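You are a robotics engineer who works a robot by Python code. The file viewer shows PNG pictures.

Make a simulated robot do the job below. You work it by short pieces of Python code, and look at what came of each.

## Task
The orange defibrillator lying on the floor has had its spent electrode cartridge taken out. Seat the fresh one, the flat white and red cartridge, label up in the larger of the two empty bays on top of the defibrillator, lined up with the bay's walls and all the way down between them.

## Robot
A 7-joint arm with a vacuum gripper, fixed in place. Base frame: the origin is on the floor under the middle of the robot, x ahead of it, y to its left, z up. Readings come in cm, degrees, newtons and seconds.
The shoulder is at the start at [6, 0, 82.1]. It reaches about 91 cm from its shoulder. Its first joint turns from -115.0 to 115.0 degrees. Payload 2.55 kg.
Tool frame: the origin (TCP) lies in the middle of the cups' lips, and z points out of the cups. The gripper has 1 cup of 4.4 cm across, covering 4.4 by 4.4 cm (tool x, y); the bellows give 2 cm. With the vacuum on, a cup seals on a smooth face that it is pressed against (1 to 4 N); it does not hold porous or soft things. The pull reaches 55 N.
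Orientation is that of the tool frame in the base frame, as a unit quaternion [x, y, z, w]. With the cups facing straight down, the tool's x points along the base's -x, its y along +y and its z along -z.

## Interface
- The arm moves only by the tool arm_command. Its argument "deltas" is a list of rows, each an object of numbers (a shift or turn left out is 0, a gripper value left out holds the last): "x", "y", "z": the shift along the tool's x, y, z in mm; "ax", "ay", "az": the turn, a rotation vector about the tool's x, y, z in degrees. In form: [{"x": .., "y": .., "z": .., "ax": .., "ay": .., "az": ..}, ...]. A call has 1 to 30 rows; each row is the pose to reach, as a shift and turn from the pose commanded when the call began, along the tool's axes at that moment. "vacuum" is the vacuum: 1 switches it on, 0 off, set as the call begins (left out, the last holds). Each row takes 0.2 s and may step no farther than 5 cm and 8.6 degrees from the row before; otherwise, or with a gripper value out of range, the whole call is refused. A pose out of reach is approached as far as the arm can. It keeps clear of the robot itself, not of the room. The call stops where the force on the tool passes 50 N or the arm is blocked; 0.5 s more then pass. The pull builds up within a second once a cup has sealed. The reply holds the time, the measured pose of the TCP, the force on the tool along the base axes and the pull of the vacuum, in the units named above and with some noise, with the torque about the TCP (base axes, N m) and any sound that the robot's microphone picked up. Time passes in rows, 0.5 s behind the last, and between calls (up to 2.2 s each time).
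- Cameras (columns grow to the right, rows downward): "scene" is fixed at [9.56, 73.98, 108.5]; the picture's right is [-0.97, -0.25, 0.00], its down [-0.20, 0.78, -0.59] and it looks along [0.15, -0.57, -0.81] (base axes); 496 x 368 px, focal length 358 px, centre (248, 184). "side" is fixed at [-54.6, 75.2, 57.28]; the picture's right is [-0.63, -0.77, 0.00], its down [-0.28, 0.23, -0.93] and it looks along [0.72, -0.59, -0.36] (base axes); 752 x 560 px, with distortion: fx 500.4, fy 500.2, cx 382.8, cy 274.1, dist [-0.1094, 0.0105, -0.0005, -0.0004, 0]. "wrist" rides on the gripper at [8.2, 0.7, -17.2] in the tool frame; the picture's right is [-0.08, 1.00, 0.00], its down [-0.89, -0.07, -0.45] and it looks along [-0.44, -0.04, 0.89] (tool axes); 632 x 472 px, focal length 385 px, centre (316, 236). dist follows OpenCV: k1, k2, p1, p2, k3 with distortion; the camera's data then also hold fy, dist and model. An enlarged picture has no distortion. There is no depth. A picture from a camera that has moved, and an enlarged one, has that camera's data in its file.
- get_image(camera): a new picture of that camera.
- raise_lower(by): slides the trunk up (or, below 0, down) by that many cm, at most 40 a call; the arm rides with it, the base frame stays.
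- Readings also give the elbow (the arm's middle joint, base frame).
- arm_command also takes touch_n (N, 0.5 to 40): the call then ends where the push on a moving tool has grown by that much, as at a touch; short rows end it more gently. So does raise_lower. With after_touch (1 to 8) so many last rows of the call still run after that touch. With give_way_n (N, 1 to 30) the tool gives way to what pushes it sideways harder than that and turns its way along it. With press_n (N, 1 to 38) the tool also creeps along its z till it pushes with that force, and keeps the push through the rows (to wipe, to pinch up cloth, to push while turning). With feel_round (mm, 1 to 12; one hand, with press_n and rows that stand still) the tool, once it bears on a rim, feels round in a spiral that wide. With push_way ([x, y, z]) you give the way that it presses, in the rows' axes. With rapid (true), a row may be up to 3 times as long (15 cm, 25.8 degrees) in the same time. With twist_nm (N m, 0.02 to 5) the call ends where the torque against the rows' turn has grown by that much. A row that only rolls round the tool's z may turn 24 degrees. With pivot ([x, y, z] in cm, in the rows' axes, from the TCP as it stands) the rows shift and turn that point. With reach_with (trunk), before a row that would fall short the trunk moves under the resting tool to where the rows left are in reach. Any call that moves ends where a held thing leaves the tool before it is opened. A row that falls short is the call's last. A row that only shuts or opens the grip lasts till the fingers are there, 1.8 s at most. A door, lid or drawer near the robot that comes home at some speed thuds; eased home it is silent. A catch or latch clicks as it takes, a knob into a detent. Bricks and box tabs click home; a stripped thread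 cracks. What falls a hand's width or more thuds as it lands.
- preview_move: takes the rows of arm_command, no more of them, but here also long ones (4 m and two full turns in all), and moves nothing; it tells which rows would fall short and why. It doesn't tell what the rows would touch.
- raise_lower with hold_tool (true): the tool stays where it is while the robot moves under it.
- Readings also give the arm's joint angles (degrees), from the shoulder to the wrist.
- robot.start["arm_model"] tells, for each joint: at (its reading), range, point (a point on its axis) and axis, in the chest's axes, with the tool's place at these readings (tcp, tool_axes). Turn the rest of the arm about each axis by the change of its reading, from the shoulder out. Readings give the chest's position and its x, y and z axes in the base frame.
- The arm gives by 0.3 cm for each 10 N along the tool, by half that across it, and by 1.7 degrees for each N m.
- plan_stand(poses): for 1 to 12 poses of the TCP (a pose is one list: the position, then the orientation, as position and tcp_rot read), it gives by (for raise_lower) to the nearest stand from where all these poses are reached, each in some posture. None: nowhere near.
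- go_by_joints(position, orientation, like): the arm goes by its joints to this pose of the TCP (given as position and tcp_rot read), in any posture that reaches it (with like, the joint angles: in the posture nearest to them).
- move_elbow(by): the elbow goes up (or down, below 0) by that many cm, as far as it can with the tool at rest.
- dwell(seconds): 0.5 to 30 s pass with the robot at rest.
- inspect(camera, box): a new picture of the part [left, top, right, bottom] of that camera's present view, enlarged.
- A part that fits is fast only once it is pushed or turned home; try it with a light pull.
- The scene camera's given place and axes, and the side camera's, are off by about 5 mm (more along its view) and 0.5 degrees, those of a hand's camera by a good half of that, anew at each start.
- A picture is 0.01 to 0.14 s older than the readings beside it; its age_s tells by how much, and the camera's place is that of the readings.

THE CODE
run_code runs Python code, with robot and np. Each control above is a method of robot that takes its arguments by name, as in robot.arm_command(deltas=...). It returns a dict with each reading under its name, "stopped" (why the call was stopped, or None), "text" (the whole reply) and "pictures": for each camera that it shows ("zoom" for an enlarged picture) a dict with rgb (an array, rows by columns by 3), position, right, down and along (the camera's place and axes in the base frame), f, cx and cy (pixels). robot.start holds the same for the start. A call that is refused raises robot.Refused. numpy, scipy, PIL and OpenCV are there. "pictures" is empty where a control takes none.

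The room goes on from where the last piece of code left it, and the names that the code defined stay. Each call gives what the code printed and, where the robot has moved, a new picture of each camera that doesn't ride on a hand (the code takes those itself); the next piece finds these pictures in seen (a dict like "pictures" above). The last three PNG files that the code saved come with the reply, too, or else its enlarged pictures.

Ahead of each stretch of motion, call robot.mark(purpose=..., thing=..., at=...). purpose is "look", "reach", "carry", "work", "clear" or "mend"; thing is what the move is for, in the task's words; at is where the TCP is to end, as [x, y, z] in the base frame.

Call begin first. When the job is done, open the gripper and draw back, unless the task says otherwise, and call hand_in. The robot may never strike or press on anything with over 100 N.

Request:
begin()

```text
The code runs in /workdir/runs/start0.
time_s: 0.0
position: [55.14, 7.7, 61.94]
tcp_rot: [-0.001, 1.0, 0.0, -0.001]
ft_force: [0.2, 0.0, -0.2]
ft_torque: [0.03, -0.01, -0.01]
pull: 0.0
joint angles: [-8.8, 34.1, 6.6, 84.3, 0.0, 55.0, 8.8]
elbow: [27.56, 3.16, 104.19]
trunk travel left (down, up): [-37.3, 61.7]
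chest position: [0.18, 0.22, 82.04]
chest axes: [[1.0, 0.0, -0.0012], [0.0, 1.0, -0.0014], [0.0012, 0.0014, 1.0]]
at 0 s; pictures: scene, side
```

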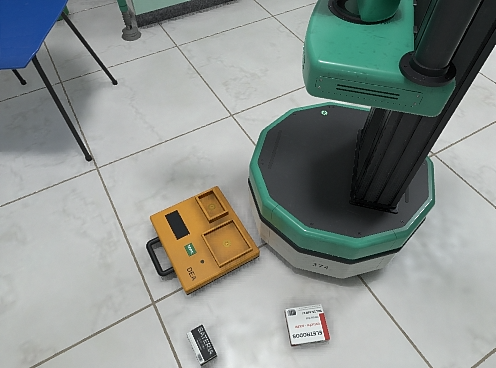

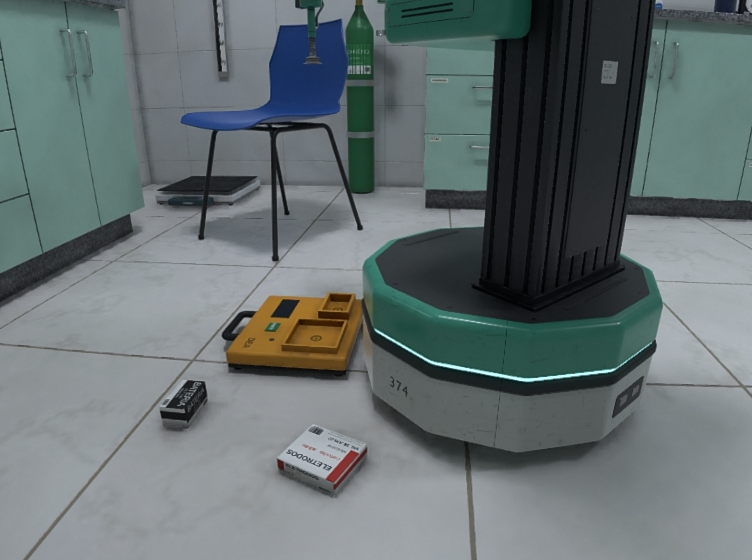

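```python
print(robot.start.keys())
print(robot.start['text'])
print(robot.start['arm_model'])
from PIL import Image
def save(p,name):
    Image.fromarray(np.asarray(p['rgb']).astype(np.uint8)).save(name)
def meta(p): return {k:v for k,v in p.items() if k!='rgb'}
for k,p in robot.start['pictures'].items(): print(k,meta(p))
z1=robot.inspect(camera='scene',box=[270,290,350,360])['pictures']
z2=robot.inspect(camera='scene',box=[180,180,280,280])['pictures']
w=robot.get_image(camera='wrist')['pictures']
for z in (z1,z2,w):
    for k,p in z.items(): print(k,meta(p),p['rgb'].shape)
save(z1['zoom'],'a.png');save(z2['zoom'],'b.png');save(w['wrist'],'c.png')
```

```text
dict_keys(['stopped', 'text', 'time_s', 'position', 'tcp_rot', 'ft_force', 'ft_torque', 'pull', 'joint angles', 'elbow', 'trunk travel left (down, up)', 'chest position', 'chest axes', 'pictures', 'arm_model'])
time_s: 0.0
position: [55.14, 7.7, 61.94]
tcp_rot: [-0.001, 1.0, 0.0, -0.001]
ft_force: [0.2, 0.0, -0.2]
ft_torque: [0.03, -0.01, -0.01]
pull: 0.0
joint angles: [-8.8, 34.1, 6.6, 84.3, 0.0, 55.0, 8.8]
elbow: [27.56, 3.16, 104.19]
trunk travel left (down, up): [-37.3, 61.7]
chest position: [0.18, 0.22, 82.04]
chest axes: [[1.0, 0.0, -0.0012], [0.0, 1.0, -0.0014], [0.0012, 0.0014, 1.0]]
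{'at': [-8.82, 34.08, 6.59, 84.32, 0.04, 54.98, 8.79], 'range': [[-112.0, 112.0], [-18.0, 155.0], [-26.0, 95.0], [2.0, 147.0], [-164.0, 164.0], [-115.0, 55.0], [-172.0, 172.0]], 'point': [[5.91, -0.1, -9.97], [5.9, -0.11, 0.03], [14.57, 1.22, 13.03], [27.34, 3.19, 22.62], [37.57, 4.78, 19.76], [54.99, 7.49, 7.45], [55.0, 7.51, 0.45]], 'axis': [[0.0012, 0.0014, -1.0], [-0.1533, 0.9882, 0.0012], [-0.1533, 0.9882, 0.0012], [-0.1533, 0.9882, 0.0012], [0.8102, 0.1264, -0.5724], [-0.1529, 0.9882, 0.0018], [0.0015, 0.002, -1.0]], 'slides': [False, False, False, False, False, False, False], 'tcp': [55.03, 7.55, -19.85], 'tool_axes': [[-1.0, -0.0001, -0.0015], [-0.0001, 1.0, 0.002], [0.0015, 0.002, -1.0]]}
scene {'position': array([  9.56,  73.98, 108.5 ]), 'right': array([-0.9679, -0.2514,  0.    ]), 'down': array([-0.2032,  0.7821, -0.589 ]), 'along': array([ 0.1481, -0.5701, -0.8081]), 'f': 358.0, 'cx': 248.0, 'cy': 184.0, 'age_s': 0.128}
wrist {'position': array([47.  ,  8.3 , 79.14]), 'right': array([ 0.0787,  0.9969, -0.0018]), 'down': array([ 0.8935, -0.0697,  0.4436]), 'along': array([ 0.4421, -0.0366, -0.8963]), 'f': 384.8, 'cx': 316.0, 'cy': 236.0, 'age_s': 0.107}
side {'position': array([-54.6 ,  75.2 ,  57.28]), 'right': array([-0.6322, -0.7748,  0.    ]), 'down': array([-0.2787,  0.2274, -0.9331]), 'along': array([ 0.723 , -0.5898, -0.3597]), 'f': 500.4, 'cx': 382.8, 'cy': 274.1, 'fy': 500.2, 'dist': array([-0.1094,  0.0105, -0.0005, -0.0004,  0.    ]), 'model': 'radial', 'age_s': 0.109}
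zoom {'position': array([  9.56,  73.98, 108.5 ]), 'right': array([-0.9679, -0.2514,  0.    ]), 'down': array([-0.2032,  0.7821, -0.589 ]), 'along': array([ 0.1481, -0.5701, -0.8081]), 'f': 1881.9, 'cx': -77.9, 'cy': -557.3, 'age_s': 0.128} (368, 496, 3)
zoom {'position': array([  9.56,  73.98, 108.5 ]), 'right': array([-0.9679, -0.2514,  0.    ]), 'down': array([-0.2032,  0.7821, -0.589 ]), 'along': array([ 0.1481, -0.5701, -0.8081]), 'f': 1317.4, 'cx': 314.2, 'cy': 14.7, 'age_s': 0.128} (368, 496, 3)
wrist {'position': array([47.  ,  8.3 , 79.14]), 'right': array([ 0.0787,  0.9969, -0.0018]), 'down': array([ 0.8935, -0.0697,  0.4436]), 'along': array([ 0.4421, -0.0366, -0.8963]), 'f': 384.8, 'cx': 316.0, 'cy': 236.0, 'age_s': 0.107} (472, 632, 3)
at 0 s; pictures: a.png, b.png, c.png
```

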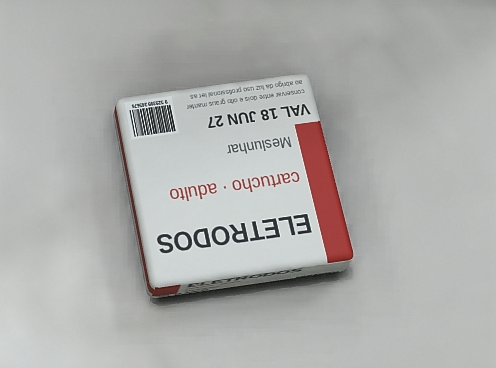

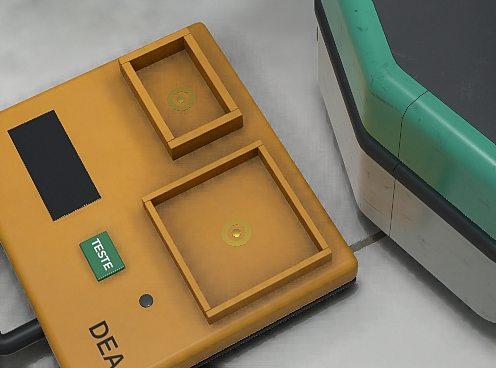

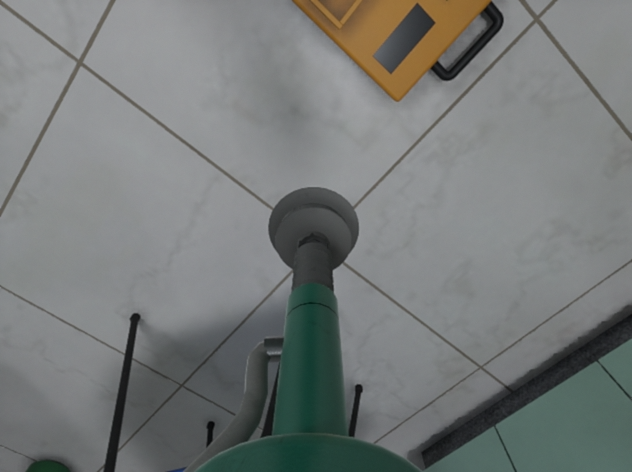

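```python
import cv2
def up(p,name,s=2):
    im=Image.fromarray(np.asarray(p['rgb']).astype(np.uint8)); im.resize((im.width*s,im.height*s),Image.BICUBIC).save(name)
cS=robot.inspect(camera='scene',box=[267,295,349,356])['pictures']['zoom']
cD=robot.inspect(camera='side',box=[260,412,385,505])['pictures']['zoom']
bS=robot.inspect(camera='scene',box=[186,213,268,274])['pictures']['zoom']
bD=robot.inspect(camera='side',box=[255,285,380,378])['pictures']['zoom']
up(cS,'a.png');up(cD,'b.png')
for p in (cS,cD,bS,bD): print(meta(p),p['rgb'].shape)
```

```text
{'position': array([  9.56,  73.98, 108.5 ]), 'right': array([-0.9679, -0.2514,  0.    ]), 'down': array([-0.2032,  0.7821, -0.589 ]), 'along': array([ 0.1481, -0.5701, -0.8081]), 'f': 2159.6, 'cx': -114.0, 'cy': -669.6, 'age_s': 0.128} (368, 496, 3)
{'position': array([-54.6 ,  75.2 ,  57.28]), 'right': array([-0.6322, -0.7748,  0.    ]), 'down': array([-0.2787,  0.2274, -0.9331]), 'along': array([ 0.723 , -0.5898, -0.3597]), 'f': 2825.8, 'cx': 727.2, 'cy': -786.4, 'age_s': 0.109} (561, 752, 3)
{'position': array([  9.56,  73.98, 108.5 ]), 'right': array([-0.9679, -0.2514,  0.    ]), 'down': array([-0.2032,  0.7821, -0.589 ]), 'along': array([ 0.1481, -0.5701, -0.8081]), 'f': 2159.6, 'cx': 374.7, 'cy': -175.0, 'age_s': 0.128} (368, 496, 3)
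{'position': array([-54.6 ,  75.2 ,  57.28]), 'right': array([-0.6322, -0.7748,  0.    ]), 'down': array([-0.2787,  0.2274, -0.9331]), 'along': array([ 0.723 , -0.5898, -0.3597]), 'f': 2973.7, 'cx': 768.4, 'cy': -64.9, 'age_s': 0.109} (561, 752, 3)
at 0 s; pictures: a.png, b.png
```

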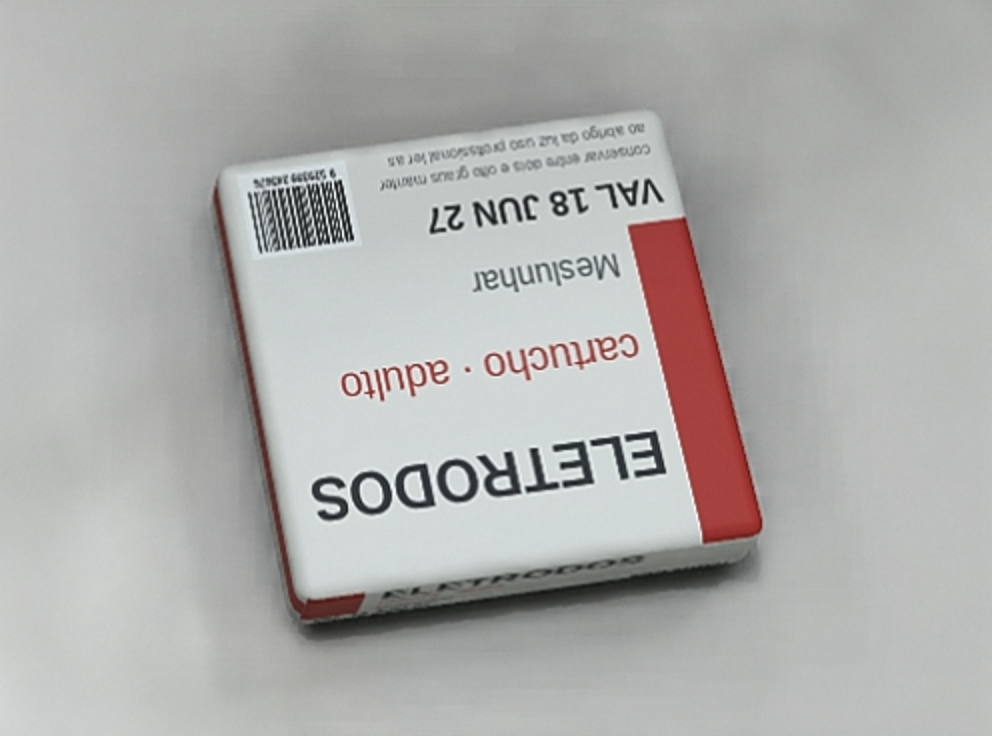

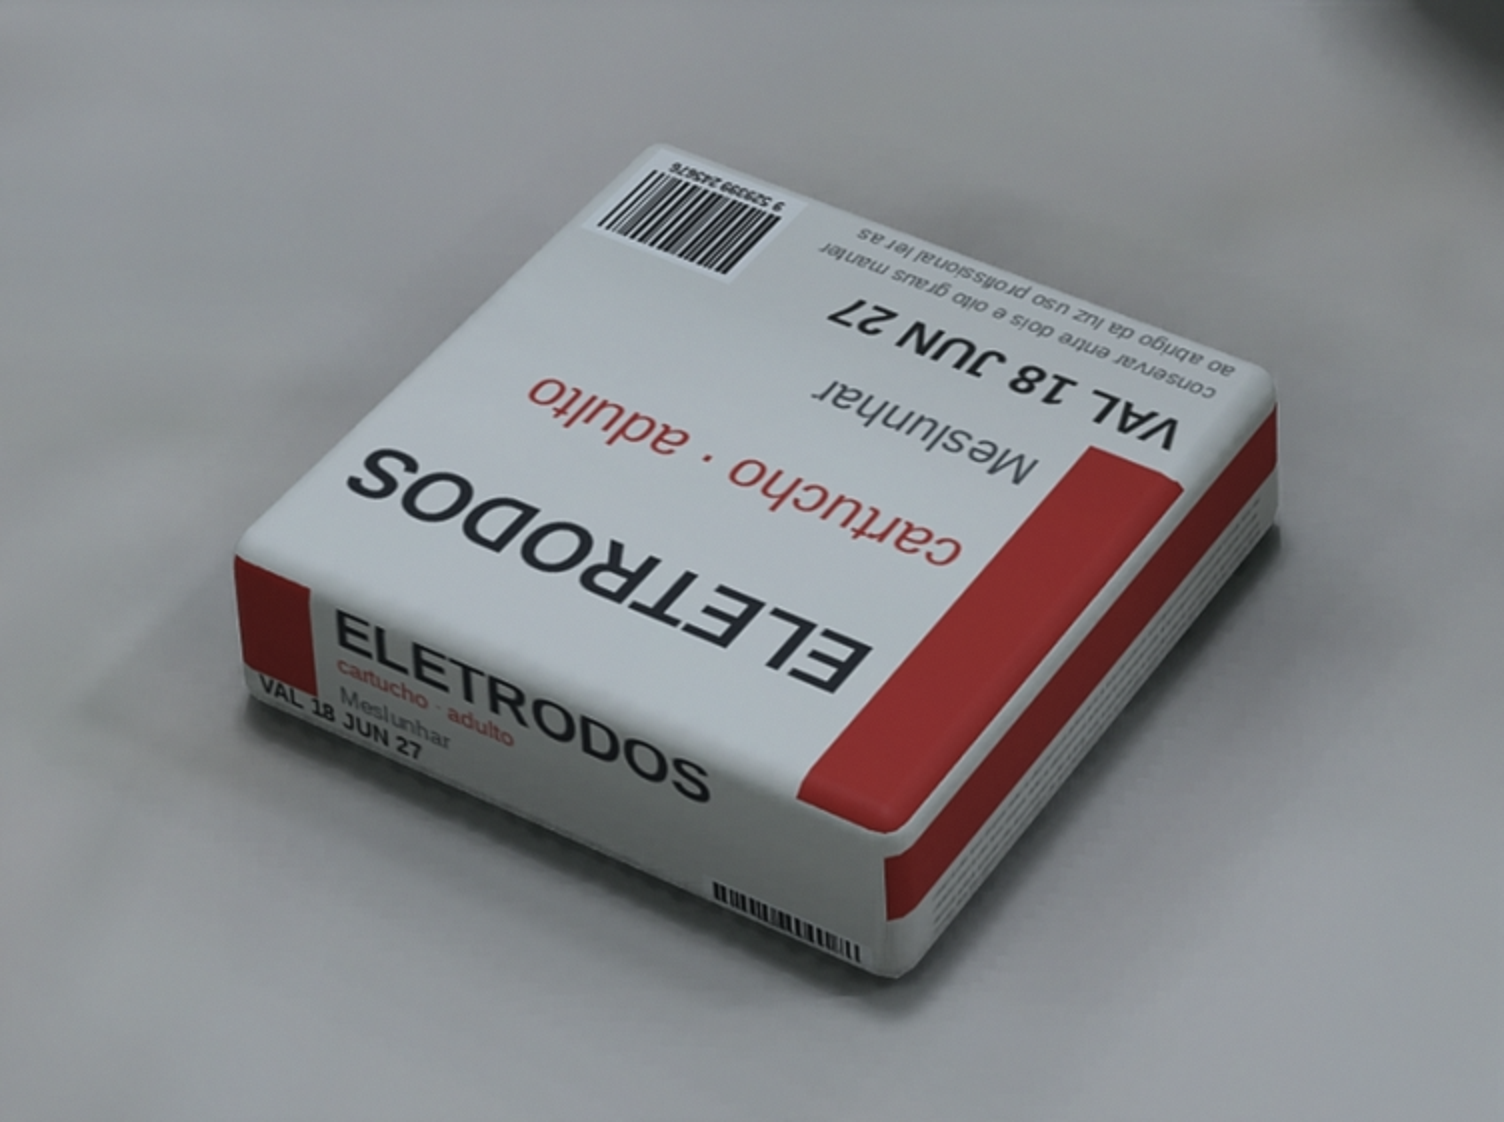

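```python
up(bS,'c.png');up(bD,'d.png')
```

```text
at 0 s; pictures: c.png, d.png
```

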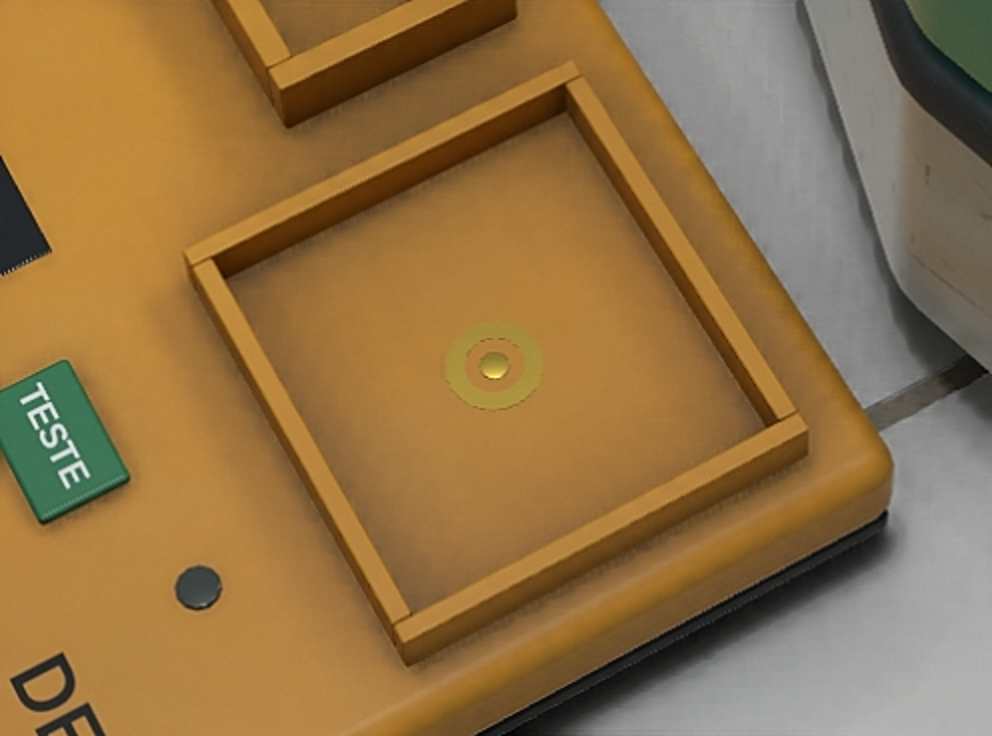

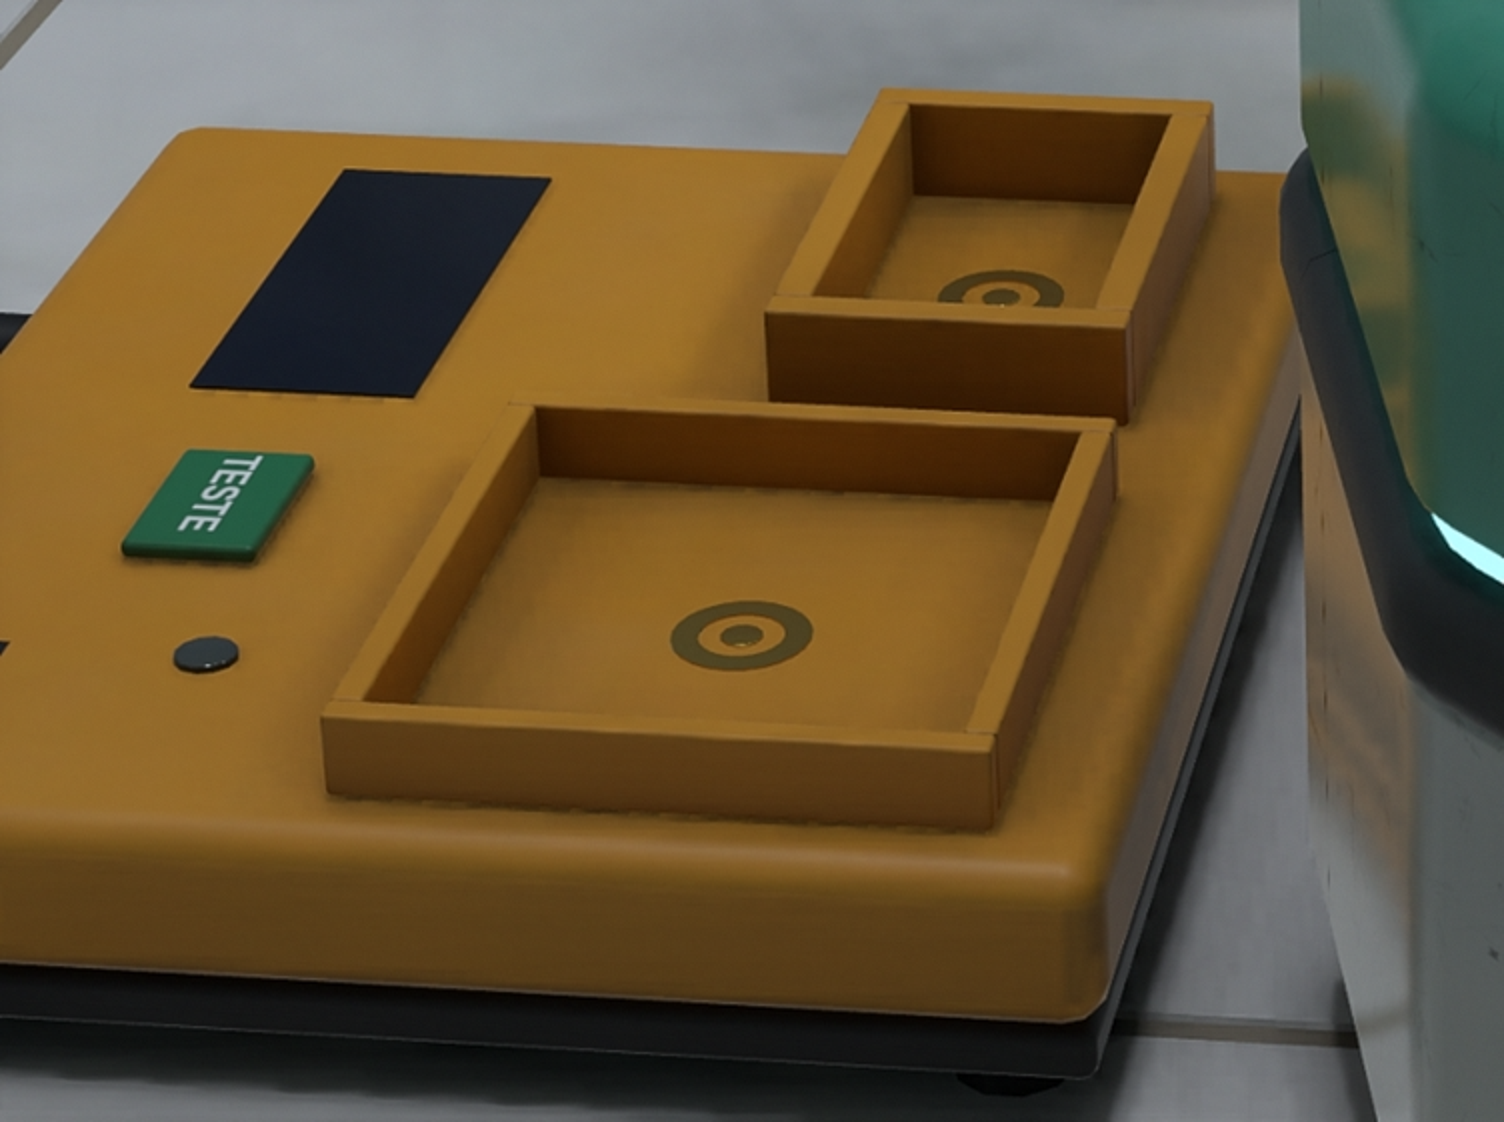

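```python
def ray(p,u,v):
    d=np.array(p['along'])+np.array(p['right'])*(u-p['cx'])/p['f']+np.array(p['down'])*(v-p['cy'])/p.get('fy',p['f'])
    return np.array(p['position'],float),d/np.linalg.norm(d)
def tri(obs):
    A=np.zeros((3,3));b=np.zeros(3);R=[]
    for p,u,v in obs:
        o,d=ray(p,u,v);M=np.eye(3)-np.outer(d,d);A+=M;b+=M@o;R.append((o,M))
    x=np.linalg.solve(A,b)
    return x,[round(float(np.linalg.norm(M@(x-o))),2) for o,M in R]
def onz(p,u,v,z):
    o,d=ray(p,u,v);return o+d*(z-o[2])/d[2]
def proj(p,X):
    d=np.array(X)-p['position'];z=d@p['along']
    return np.array([p['cx']+p['f']*(d@p['right'])/z,p['cy']+p['f']*(d@p['down'])/z])
np.set_printoptions(precision=2,suppress=True)
pts={'bay_in_A':((213,260),(535,406)),'bay_in_B':((565,84),(1079,429)),'bay_in_C':((780,420),(967,732)),'bay_in_D':((412,615),(362,701)),
'bay_out_A':((184,252),(514,396)),'bay_out_B':((572,61),(1116,421)),'bay_out_C':((807,428),(993,751)),'bay_out_D':((403,643),(322,715)),
'ring':((494,365),(741,635)),'led':((198,587),(206,652)),'floorA':((225,277),(540,477)),'botC':((807,453),(992,826)),'botD':((408,665),(327,793))}
P={}
for k,(a,b) in pts.items():
    P[k],e=tri([(bS,a[0]/2,a[1]/2),(bD,b[0]/2,b[1]/2)]);print(k,P[k],e)
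for g in ('bay_in_','bay_out_'):
  for a,b in ('AB','BC','CD','DA'):
    d=P[g+b]-P[g+a];print(g,a,b,np.linalg.norm(d),np.degrees(np.arctan2(d[1],d[0])))
pts={'red1':((628,226),(1090,446)),'red2':((703,541),(806,781)),'bar1':((258,253),(598,223)),'bar2':((355,240),(728,274)),'bar3':((346,180),(780,217)),'bar4':((248,193),(651,170)),'dot':((467,370),(707,458)),
'cA':((216,166),(657,138)),'cB':((657,106),(1280,367)),'cC':((767,535),(890,830)),'cD':((296,602),(230,545))}
for k,(a,b) in pts.items():
    P[k],e=tri([(cS,a[0]/2,a[1]/2),(cD,b[0]/2,b[1]/2)]);print(k,P[k],e)
for a,b in ('AB','BC','CD','DA'):
    d=P['c'+b]-P['c'+a];print(a,b,np.linalg.norm(d),np.degrees(np.arctan2(d[1],d[0])))
print(onz(cD,893/2,985/2,0))
```

```text
bay_in_A [36.91 25.19  6.81] [0.08, 0.08]
bay_in_B [29.38 17.77  6.9 ] [0.1, 0.1]
bay_in_C [21.28 25.86  6.76] [0.06, 0.06]
bay_in_D [28.89 33.34  6.71] [0.06, 0.06]
bay_out_A [37.77 25.13  6.69] [0.11, 0.11]
bay_out_B [29.42 16.92  6.78] [0.07, 0.07]
bay_out_C [20.55 25.85  6.69] [0.04, 0.04]
bay_out_D [28.88 34.12  6.71] [0.06, 0.06]
ring [29.16 25.52  5.23] [0.09, 0.09]
led [34.68 33.43  5.27] [0.08, 0.08]
floorA [36.86 25.05  5.35] [0.24, 0.24]
botC [20.54 25.9   5.27] [0.07, 0.07]
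botD [28.88 34.1   5.19] [0.11, 0.11]
bay_in_ A B 10.571641516970754 -135.42092858689216
bay_in_ B C 11.454642250210206 135.05655871051232
bay_in_ C D 10.671852394470127 44.5255925579365
bay_in_ D A 11.443822429393602 -45.44621667560314
bay_out_ A B 11.710638907038758 -135.5165230440508
bay_out_ B C 12.578429033664767 134.82139223223436
bay_out_ C D 11.740500944029053 44.77575779022506
bay_out_ D A 12.637914253912513 -45.31615911825724
red1 [-2.56 39.24  2.98] [0.02, 0.02]
red2 [-5.24 45.76  2.91] [0.07, 0.07]
bar1 [ 5.88 42.05  2.93] [0.0, 0.0]
bar2 [ 3.7  41.19  2.95] [0.01, 0.01]
bar3 [ 4.18 39.93  3.06] [0.06, 0.06]
bar4 [ 6.39 40.79  2.96] [0.05, 0.05]
dot [ 0.64 43.47  2.94] [0.01, 0.01]
cA [ 7.24 40.22  2.72] [0.0, 0.0]
cB [-2.86 36.17  2.89] [0.01, 0.01]
cC [-6.62 45.33  2.93] [0.0, 0.0]
cD [ 3.56 49.34  2.67] [0.06, 0.06]
A B 10.883845438281071 -158.13695935322113
B C 9.901682366316418 112.35292852202433
C D 10.952737430391405 21.51278102684578
D A 9.834456157865445 -68.0342968722433
[-6.28 45.17  0.  ]
at 0 s; pictures: none, as the robot has not moved
```

```python
from scipy.spatial.transform import Rotation as Rot, Slerp
R0=Rot.from_quat([0,1,0,0])
def ori(yaw): return Rot.from_euler('z',yaw,degrees=True)*R0
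poses=[[0.33,42.77,2.0,*ori(21.7).as_quat()],[0.33,42.77,16,*ori(21.7).as_quat()],[29.13,25.53,16,*ori(-45.2).as_quat()],[29.13,25.53,6.5,*ori(-45.2).as_quat()],[29.13,25.53,28,*ori(-45.2).as_quat()],[17,38,16,*ori(-12).as_quat()]]
poses=[[float(x) for x in p] for p in poses]
r=robot.plan_stand(poses=poses);print(r['text'])
sc=robot.start['pictures']['scene']
print('chair feet',onz(sc,88,158,0),onz(sc,114,82,0),'seat',onz(sc,22,66,44),onz(sc,60,5,44))
print('battery',onz(sc,203,343,3))
for uv in [(249,180),(262,215),(300,246),(345,259),(400,248)]:
    x=onz(sc,*uv,20);print(x,np.hypot(*x[:2]))
def rel(p0,r0,p,r):
    d=r0.inv().apply(np.array(p)-np.array(p0))*10; a=(r0.inv()*r).as_rotvec(degrees=True)
    return dict(x=float(d[0]),y=float(d[1]),z=float(d[2]),ax=float(a[0]),ay=float(a[1]),az=float(a[2]))
p0=np.array(robot.start['position']);r0=Rot.from_quat(robot.start['tcp_rot'])
print(p0,robot.start['tcp_rot'])
print(robot.preview_move(deltas=[rel(p0,r0,[30,32,40],ori(10)),rel(p0,r0,[.33,42.77,12],ori(21.7)),rel(p0,r0,[.33,42.77,2],ori(21.7))])['text'])
```

```text
by: -30.0
chair feet [93.98  1.03  0.  ] [105.86 -44.44   0.  ] seat [96.35  3.68 44.  ] [104.75 -30.15  44.  ]
battery [27.26 55.13  3.  ]
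[25.86  9.99 20.  ] 27.726839956772405
[19.1  21.22 20.  ] 28.549497642288145
[ 6.87 28.16 20.  ] 28.988297380562216
[-5.33 28.91 20.  ] 29.398034935177424
[-19.43  21.95  20.  ] 29.31070377037619
[55.14  7.7  61.94] [-0.001, 1.0, 0.0, -0.001]
would fall short: row 2, 3 (row 2: the arm would meet the robot's body; short by 4.6 cm and 1.0 degrees; the last pose is in reach with the trunk moved by -15.0 cm; with reach_with the robot looks for a place from which the rows are in reach)
at 0 s; pictures: scene, side
```

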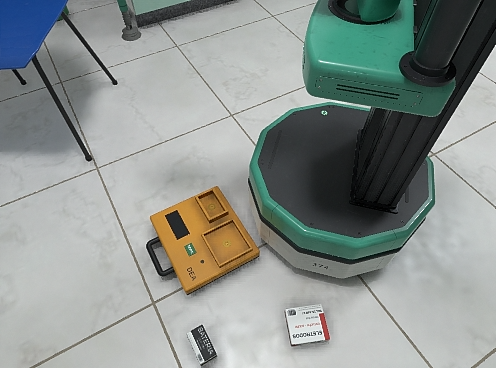

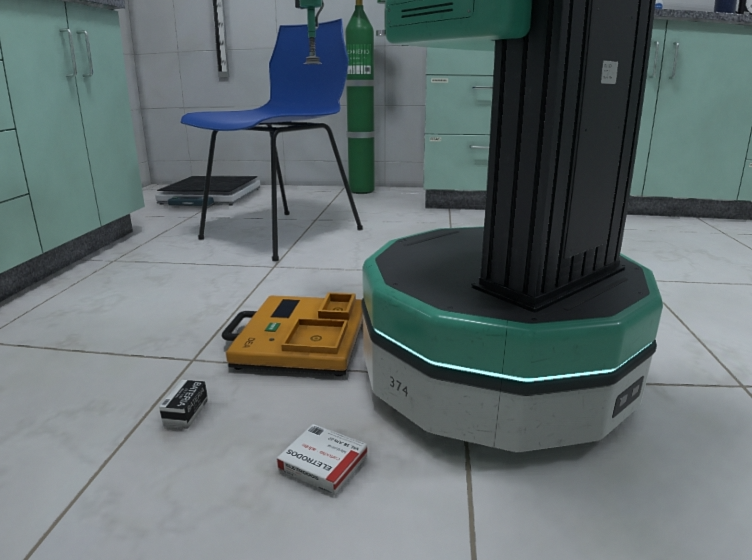

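```python
robot.mark(purpose='reach',thing='fresh electrode cartridge',at=[0.33,42.77,9.0])
r=robot.raise_lower(by=-30);print(r['text'])
cur_p=np.array(r['position']);cur_r=Rot.from_quat(r['tcp_rot'])
def arc(p0,p1,y0,y1,n,zf=None,c=np.array([6.,0.])):
    a0=np.arctan2(*(p0[:2]-c)[::-1]);a1=np.arctan2(*(p1[:2]-c)[::-1]);q0=np.linalg.norm(p0[:2]-c);q1=np.linalg.norm(p1[:2]-c)
    out=[]
    for i in range(1,n+1):
        t=i/n;s=t*t*(3-2*t)
        a=a0+(a1-a0)*s;q=q0+(q1-q0)*s
        z=p0[2]+(p1[2]-p0[2])*s**2 if zf is None else zf(t,s)
        out.append((np.array([c[0]+q*np.cos(a),c[1]+q*np.sin(a),z]),ori(y0+(y1-y0)*s)))
    return out
path=arc(cur_p,np.array([.33,42.77,9.0]),0,21.7,26)
rows=[rel(cur_p,cur_r,p,q) for p,q in path]
print(np.array([p for p,q in path]));print(max(np.linalg.norm(path[i+1][0]-path[i][0]) for i in range(len(path)-1)))
print(robot.preview_move(deltas=rows+[rel(cur_p,cur_r,[.33,42.77,2.0],ori(21.7)),rel(cur_p,cur_r,[15,38,16.0],ori(-10)),rel(cur_p,cur_r,[29.13,25.53,13.0],ori(-45.2)),rel(cur_p,cur_r,[29.13,25.53,6.5],ori(-45.2))])['text'])
```

```text
time_s: 4.1
position: [55.07, 7.68, 32.07]
tcp_rot: [-0.001, 1.0, -0.001, -0.001]
ft_force: [-0.9, 0.8, 0.7]
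ft_torque: [-0.01, 0.0, 0.03]
pull: 0.0
joint angles: [-8.9, 33.8, 7.0, 84.0, 0.0, 55.1, 8.9]
elbow: [27.41, 3.63, 74.56]
trunk travel left (down, up): [-7.3, 91.7]
chest position: [0.11, 0.07, 51.98]
chest axes: [[1.0, 0.0, -0.0012], [0.0, 1.0, -0.0014], [0.0012, 0.0014, 1.0]]
[[54.99  8.   32.07]
 [54.75  8.94 32.06]
 [54.32 10.41 32.04]
 [53.67 12.37 31.98]
 [52.77 14.72 31.85]
 [51.58 17.39 31.65]
 [50.06 20.28 31.34]
 [48.19 23.3  30.89]
 [45.95 26.35 30.31]
 [43.36 29.35 29.56]
 [40.44 32.2  28.64]
 [37.23 34.83 27.55]
 [33.78 37.17 26.3 ]
 [30.17 39.17 24.9 ]
 [26.46 40.82 23.36]
 [22.75 42.09 21.71]
 [19.11 42.99 19.99]
 [15.63 43.57 18.24]
 [12.37 43.85 16.5 ]
 [ 9.4  43.89 14.82]
 [ 6.78 43.77 13.25]
 [ 4.55 43.54 11.85]
 [ 2.76 43.26 10.67]
 [ 1.43 43.01  9.77]
 [ 0.61 42.83  9.2 ]
 [ 0.33 42.77  9.  ]]
4.365647022116211
every row is in reach
at 4 s; pictures: scene, side
```

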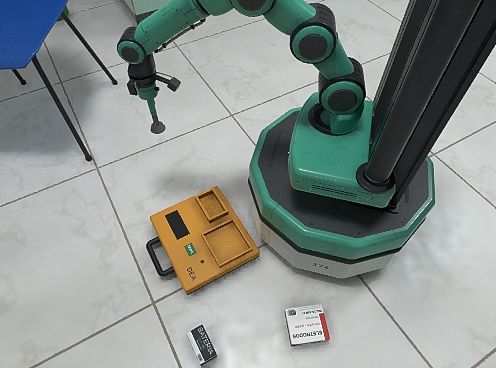

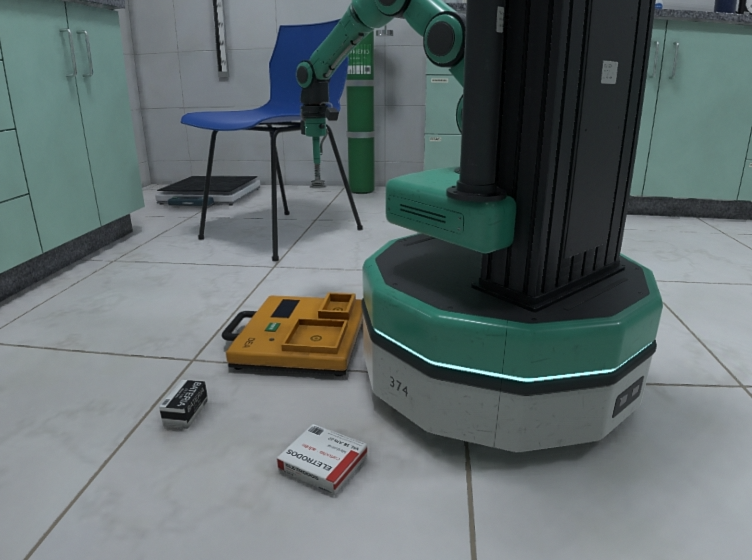

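```python
cup0=dict(pos=cur_p.copy(),S=robot.inspect(camera='scene',box=[117,90,199,151])['pictures']['zoom'],D=robot.inspect(camera='side',box=[256,125,381,218])['pictures']['zoom'])
r=robot.arm_command(deltas=rows);print(r['text'])
cmd_p,cmd_r=path[-1]
w1=robot.get_image(camera='wrist');print(w1['text']);w1=w1['pictures']['wrist'];print(meta(w1))
up(w1,'a.png')
```

```text
time_s: 9.9
position: [0.46, 42.89, 8.81]
tcp_rot: [-0.187, 0.982, 0.0, 0.002]
ft_force: [0.0, -0.7, 0.0]
ft_torque: [-0.02, 0.01, -0.01]
pull: 0.0
joint angles: [-97.5, 48.0, 23.4, 86.0, -0.5, 22.4, 76.3]
elbow: [2.55, 27.47, 64.32]
joints allow a turn about the tool's z of: [90.0, -240.0]
trunk travel left (down, up): [-7.3, 91.7]
chest position: [-0.12, 0.09, 52.16]
chest axes: [[1.0, 0.0, 0.0009], [0.0, 1.0, -0.003], [-0.0009, 0.003, 1.0]]
taken
{'position': array([-7.41, 40.56, 26.1 ]), 'right': array([-0.29,  0.96,  0.  ]), 'down': array([0.85, 0.26, 0.45]), 'along': array([ 0.43,  0.13, -0.89]), 'f': 384.8, 'cx': 316.0, 'cy': 236.0, 'age_s': 0.124}
at 10 s; pictures: scene, side, a.png
```

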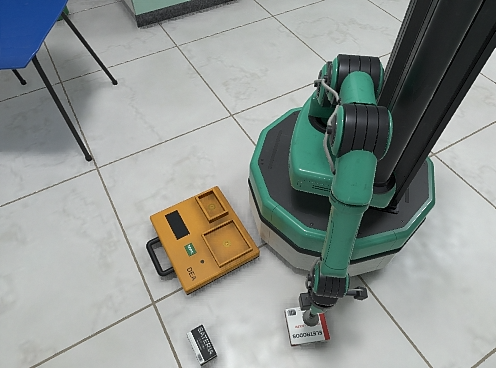

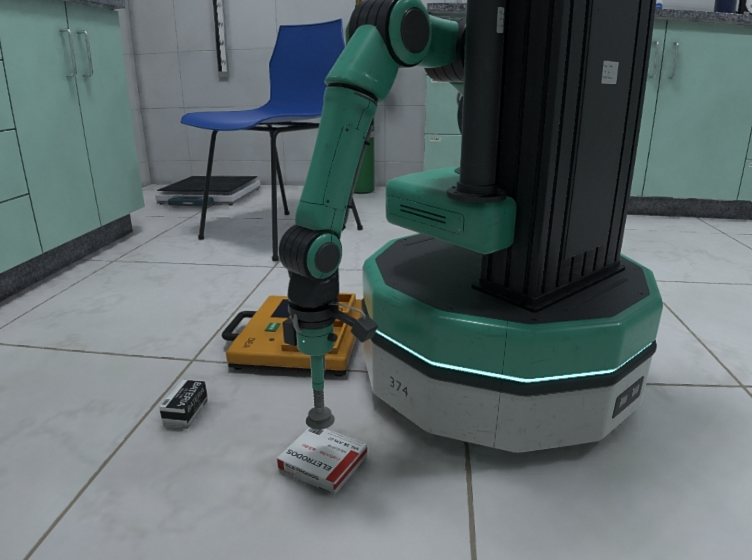

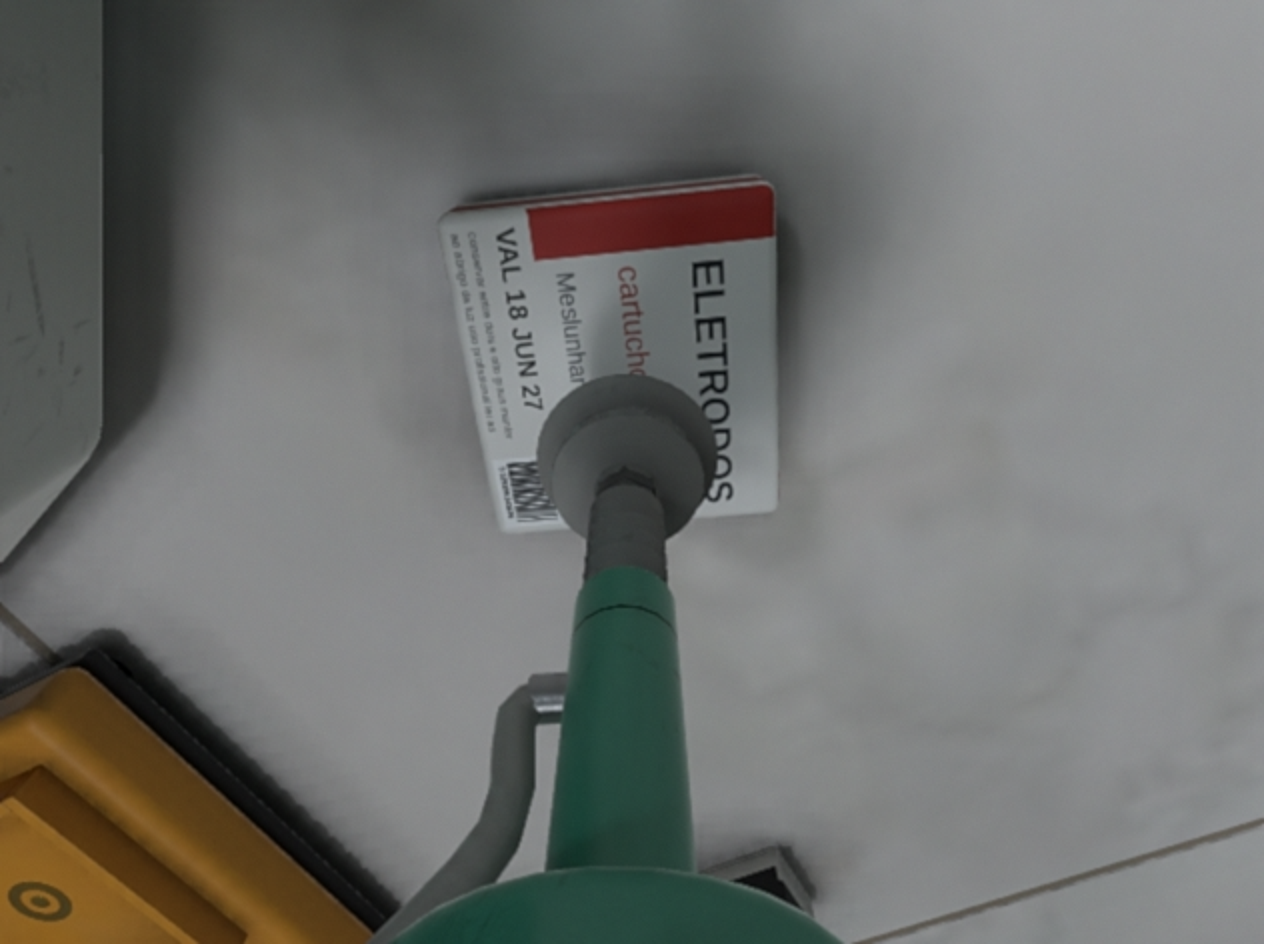

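```python
hov_p=np.array(r['position']);hov_r=Rot.from_quat(r['tcp_rot'])
cW=robot.inspect(camera='wrist',box=[165,75,445,285])['pictures']['zoom'];up(cW,'a.png');print(meta(cW))
cup1=dict(pos=hov_p.copy(),S=robot.inspect(camera='scene',box=[267,295,349,356])['pictures']['zoom'],D=robot.inspect(camera='side',box=[260,385,385,478])['pictures']['zoom'])
for k,n in (('S','b.png'),('D','c.png')):
    p=cup1[k];im=cv2.resize(np.asarray(p['rgb']).astype(np.uint8),None,fx=2,fy=2,interpolation=cv2.INTER_CUBIC)
    for a in np.linspace(0,2*np.pi,40):
        u=proj(p,hov_p+2.2*np.array([np.cos(a),np.sin(a),0]))*2
        cv2.circle(im,(int(round(u[0])),int(round(u[1]))),1,(255,255,0),-1)
    Image.fromarray(im).save(n)
C=[onz(w1,u/2,v/2,2.85) for u,v in [(501,535),(436,213),(775,180),(778,512)]]
print(np.array(C),np.mean(C,0))
print('red1',onz(w1,535/2,261/2,2.98),P['red1'],'ring',onz(w1,40/2,901/2,5.25),P['ring'])
```

```text
{'position': array([-7.41, 40.56, 26.1 ]), 'right': array([-0.29,  0.96,  0.  ]), 'down': array([0.85, 0.26, 0.45]), 'along': array([ 0.43,  0.13, -0.89]), 'f': 865.0, 'cx': 340.7, 'cy': 361.9, 'age_s': 0.124}
[[ 7.45 40.35  2.85]
 [-2.62 36.16  2.85]
 [-6.33 45.2   2.85]
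 [ 3.74 49.34  2.85]] [ 0.56 42.77  2.85]
red1 [-2.16 39.23  2.98] [-2.56 39.24  2.98] ring [29.09 25.82  5.25] [29.16 25.52  5.23]
at 10 s; pictures: a.png, b.png, c.png
```

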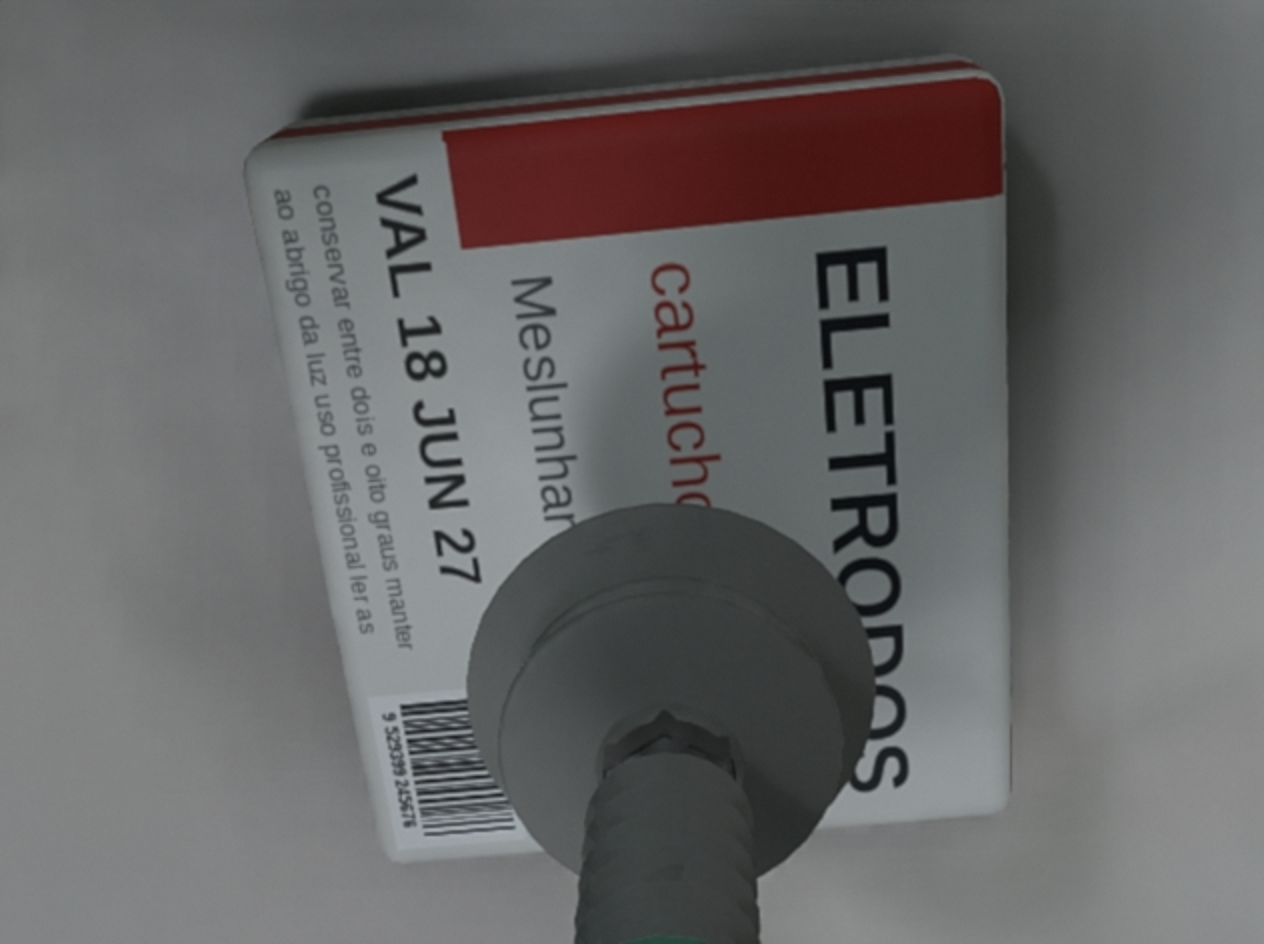

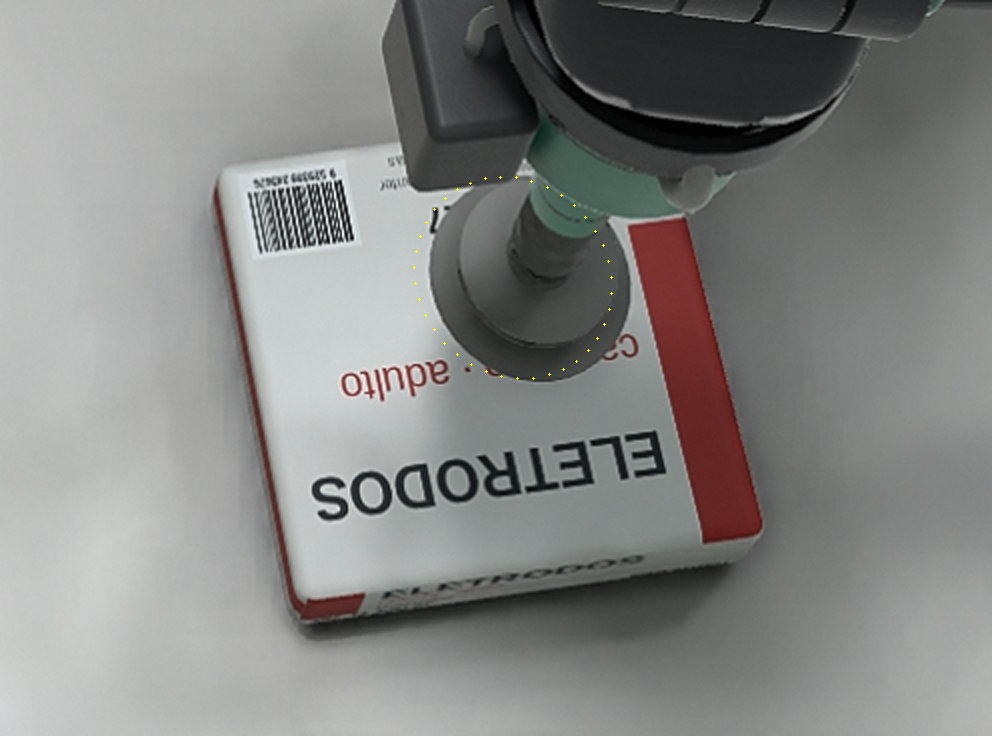

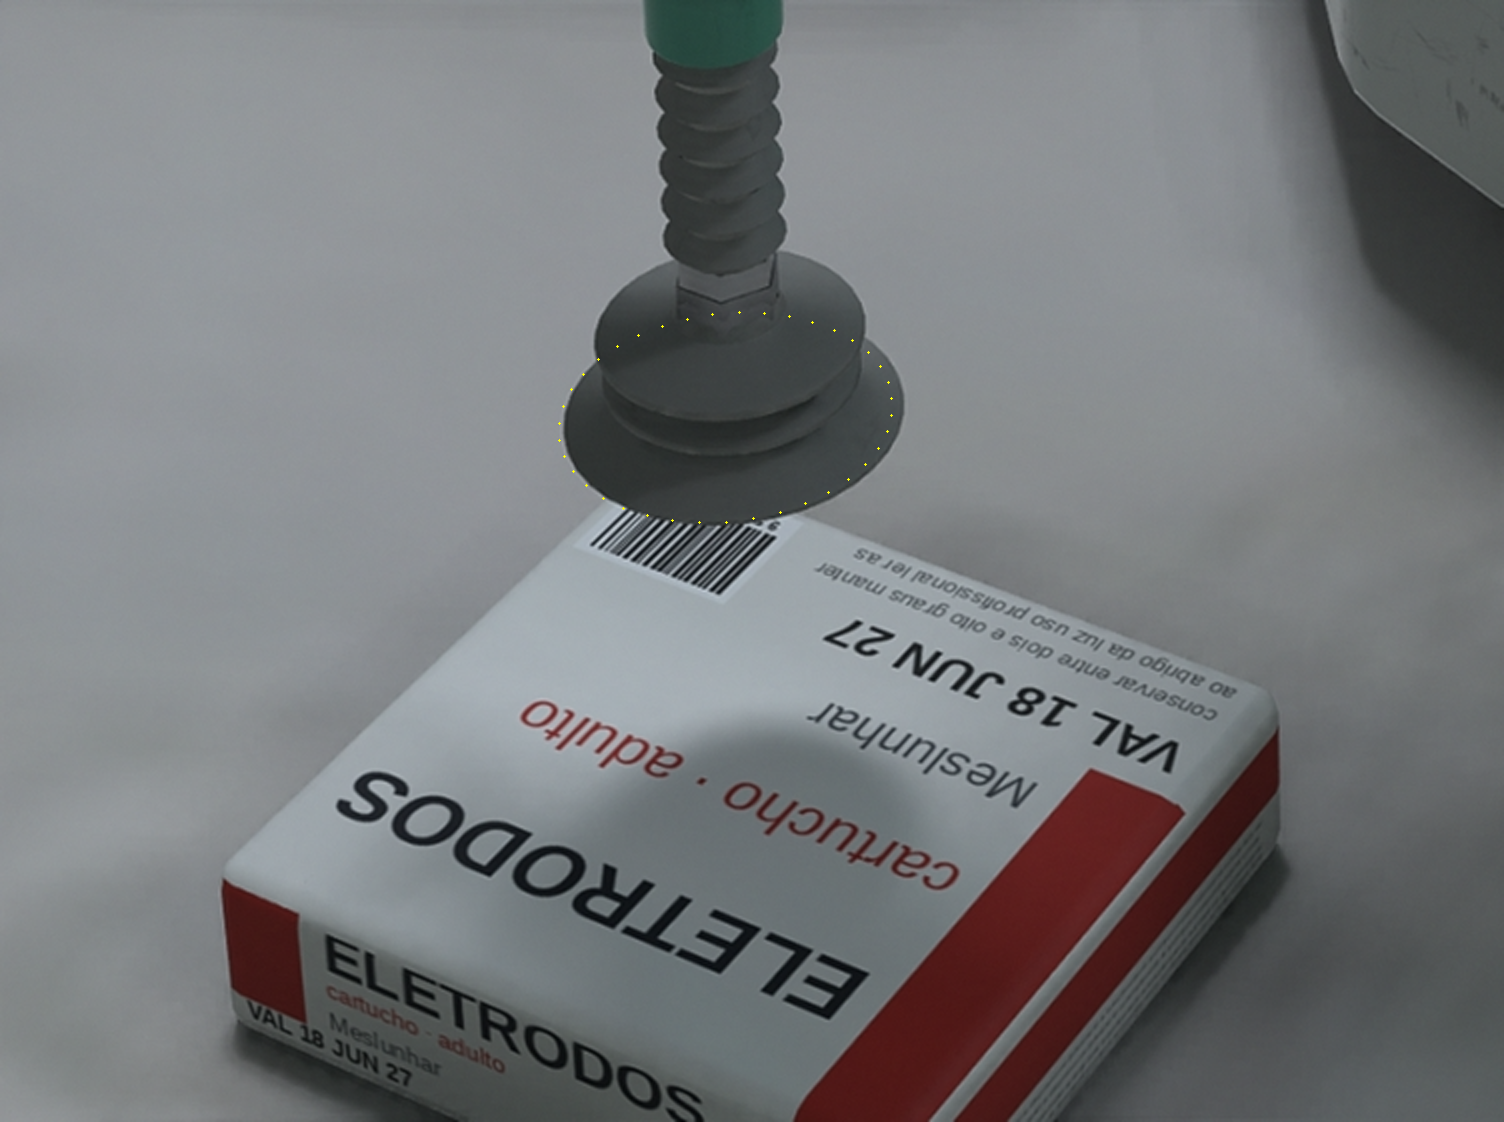

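```python
robot.mark(purpose='reach',thing='fresh electrode cartridge',at=[0.6,42.77,2.6])
zs=[8.2,7.4,6.6,5.8,5.0,4.4,3.9,3.5,3.2,2.9,2.6,2.3,2.0]
rows=[]
for i,z in enumerate(zs):
    s=min(1,(i+1)/4)
    rows.append(rel(cmd_p,cmd_r,[0.33+0.15*s,42.77-0.11*s,z],ori(21.7+0.4*s)))
r=robot.arm_command(deltas=rows,vacuum=1,touch_n=3.5);print(r['text'])
w2=robot.get_image(camera='wrist')['pictures']['wrist'];up(w2,'a.png')
```

```text
time_s: 13.5
position: [0.65, 42.71, 2.8]
tcp_rot: [-0.192, 0.981, 0.0, 0.001]
ft_force: [-0.1, -0.2, 0.5]
ft_torque: [-0.01, 0.05, -0.01]
pull: 54.9
joint angles: [-97.2, 58.3, 24.1, 78.3, -0.4, 19.2, 75.5]
elbow: [2.23, 28.96, 58.87]
joints allow a turn about the tool's z of: [90.0, -240.0]
trunk travel left (down, up): [-7.3, 91.7]
chest position: [-0.09, -0.13, 52.1]
chest axes: [[1.0, 0.0, 0.001], [0.0, 1.0, 0.0], [-0.001, 0.0, 1.0]]
stopped in row 12: the force on the tool changed by as much as was asked; the commanded pose now lies on the row's line, as far along as the tool got
at 14 s; pictures: scene, side, a.png
```

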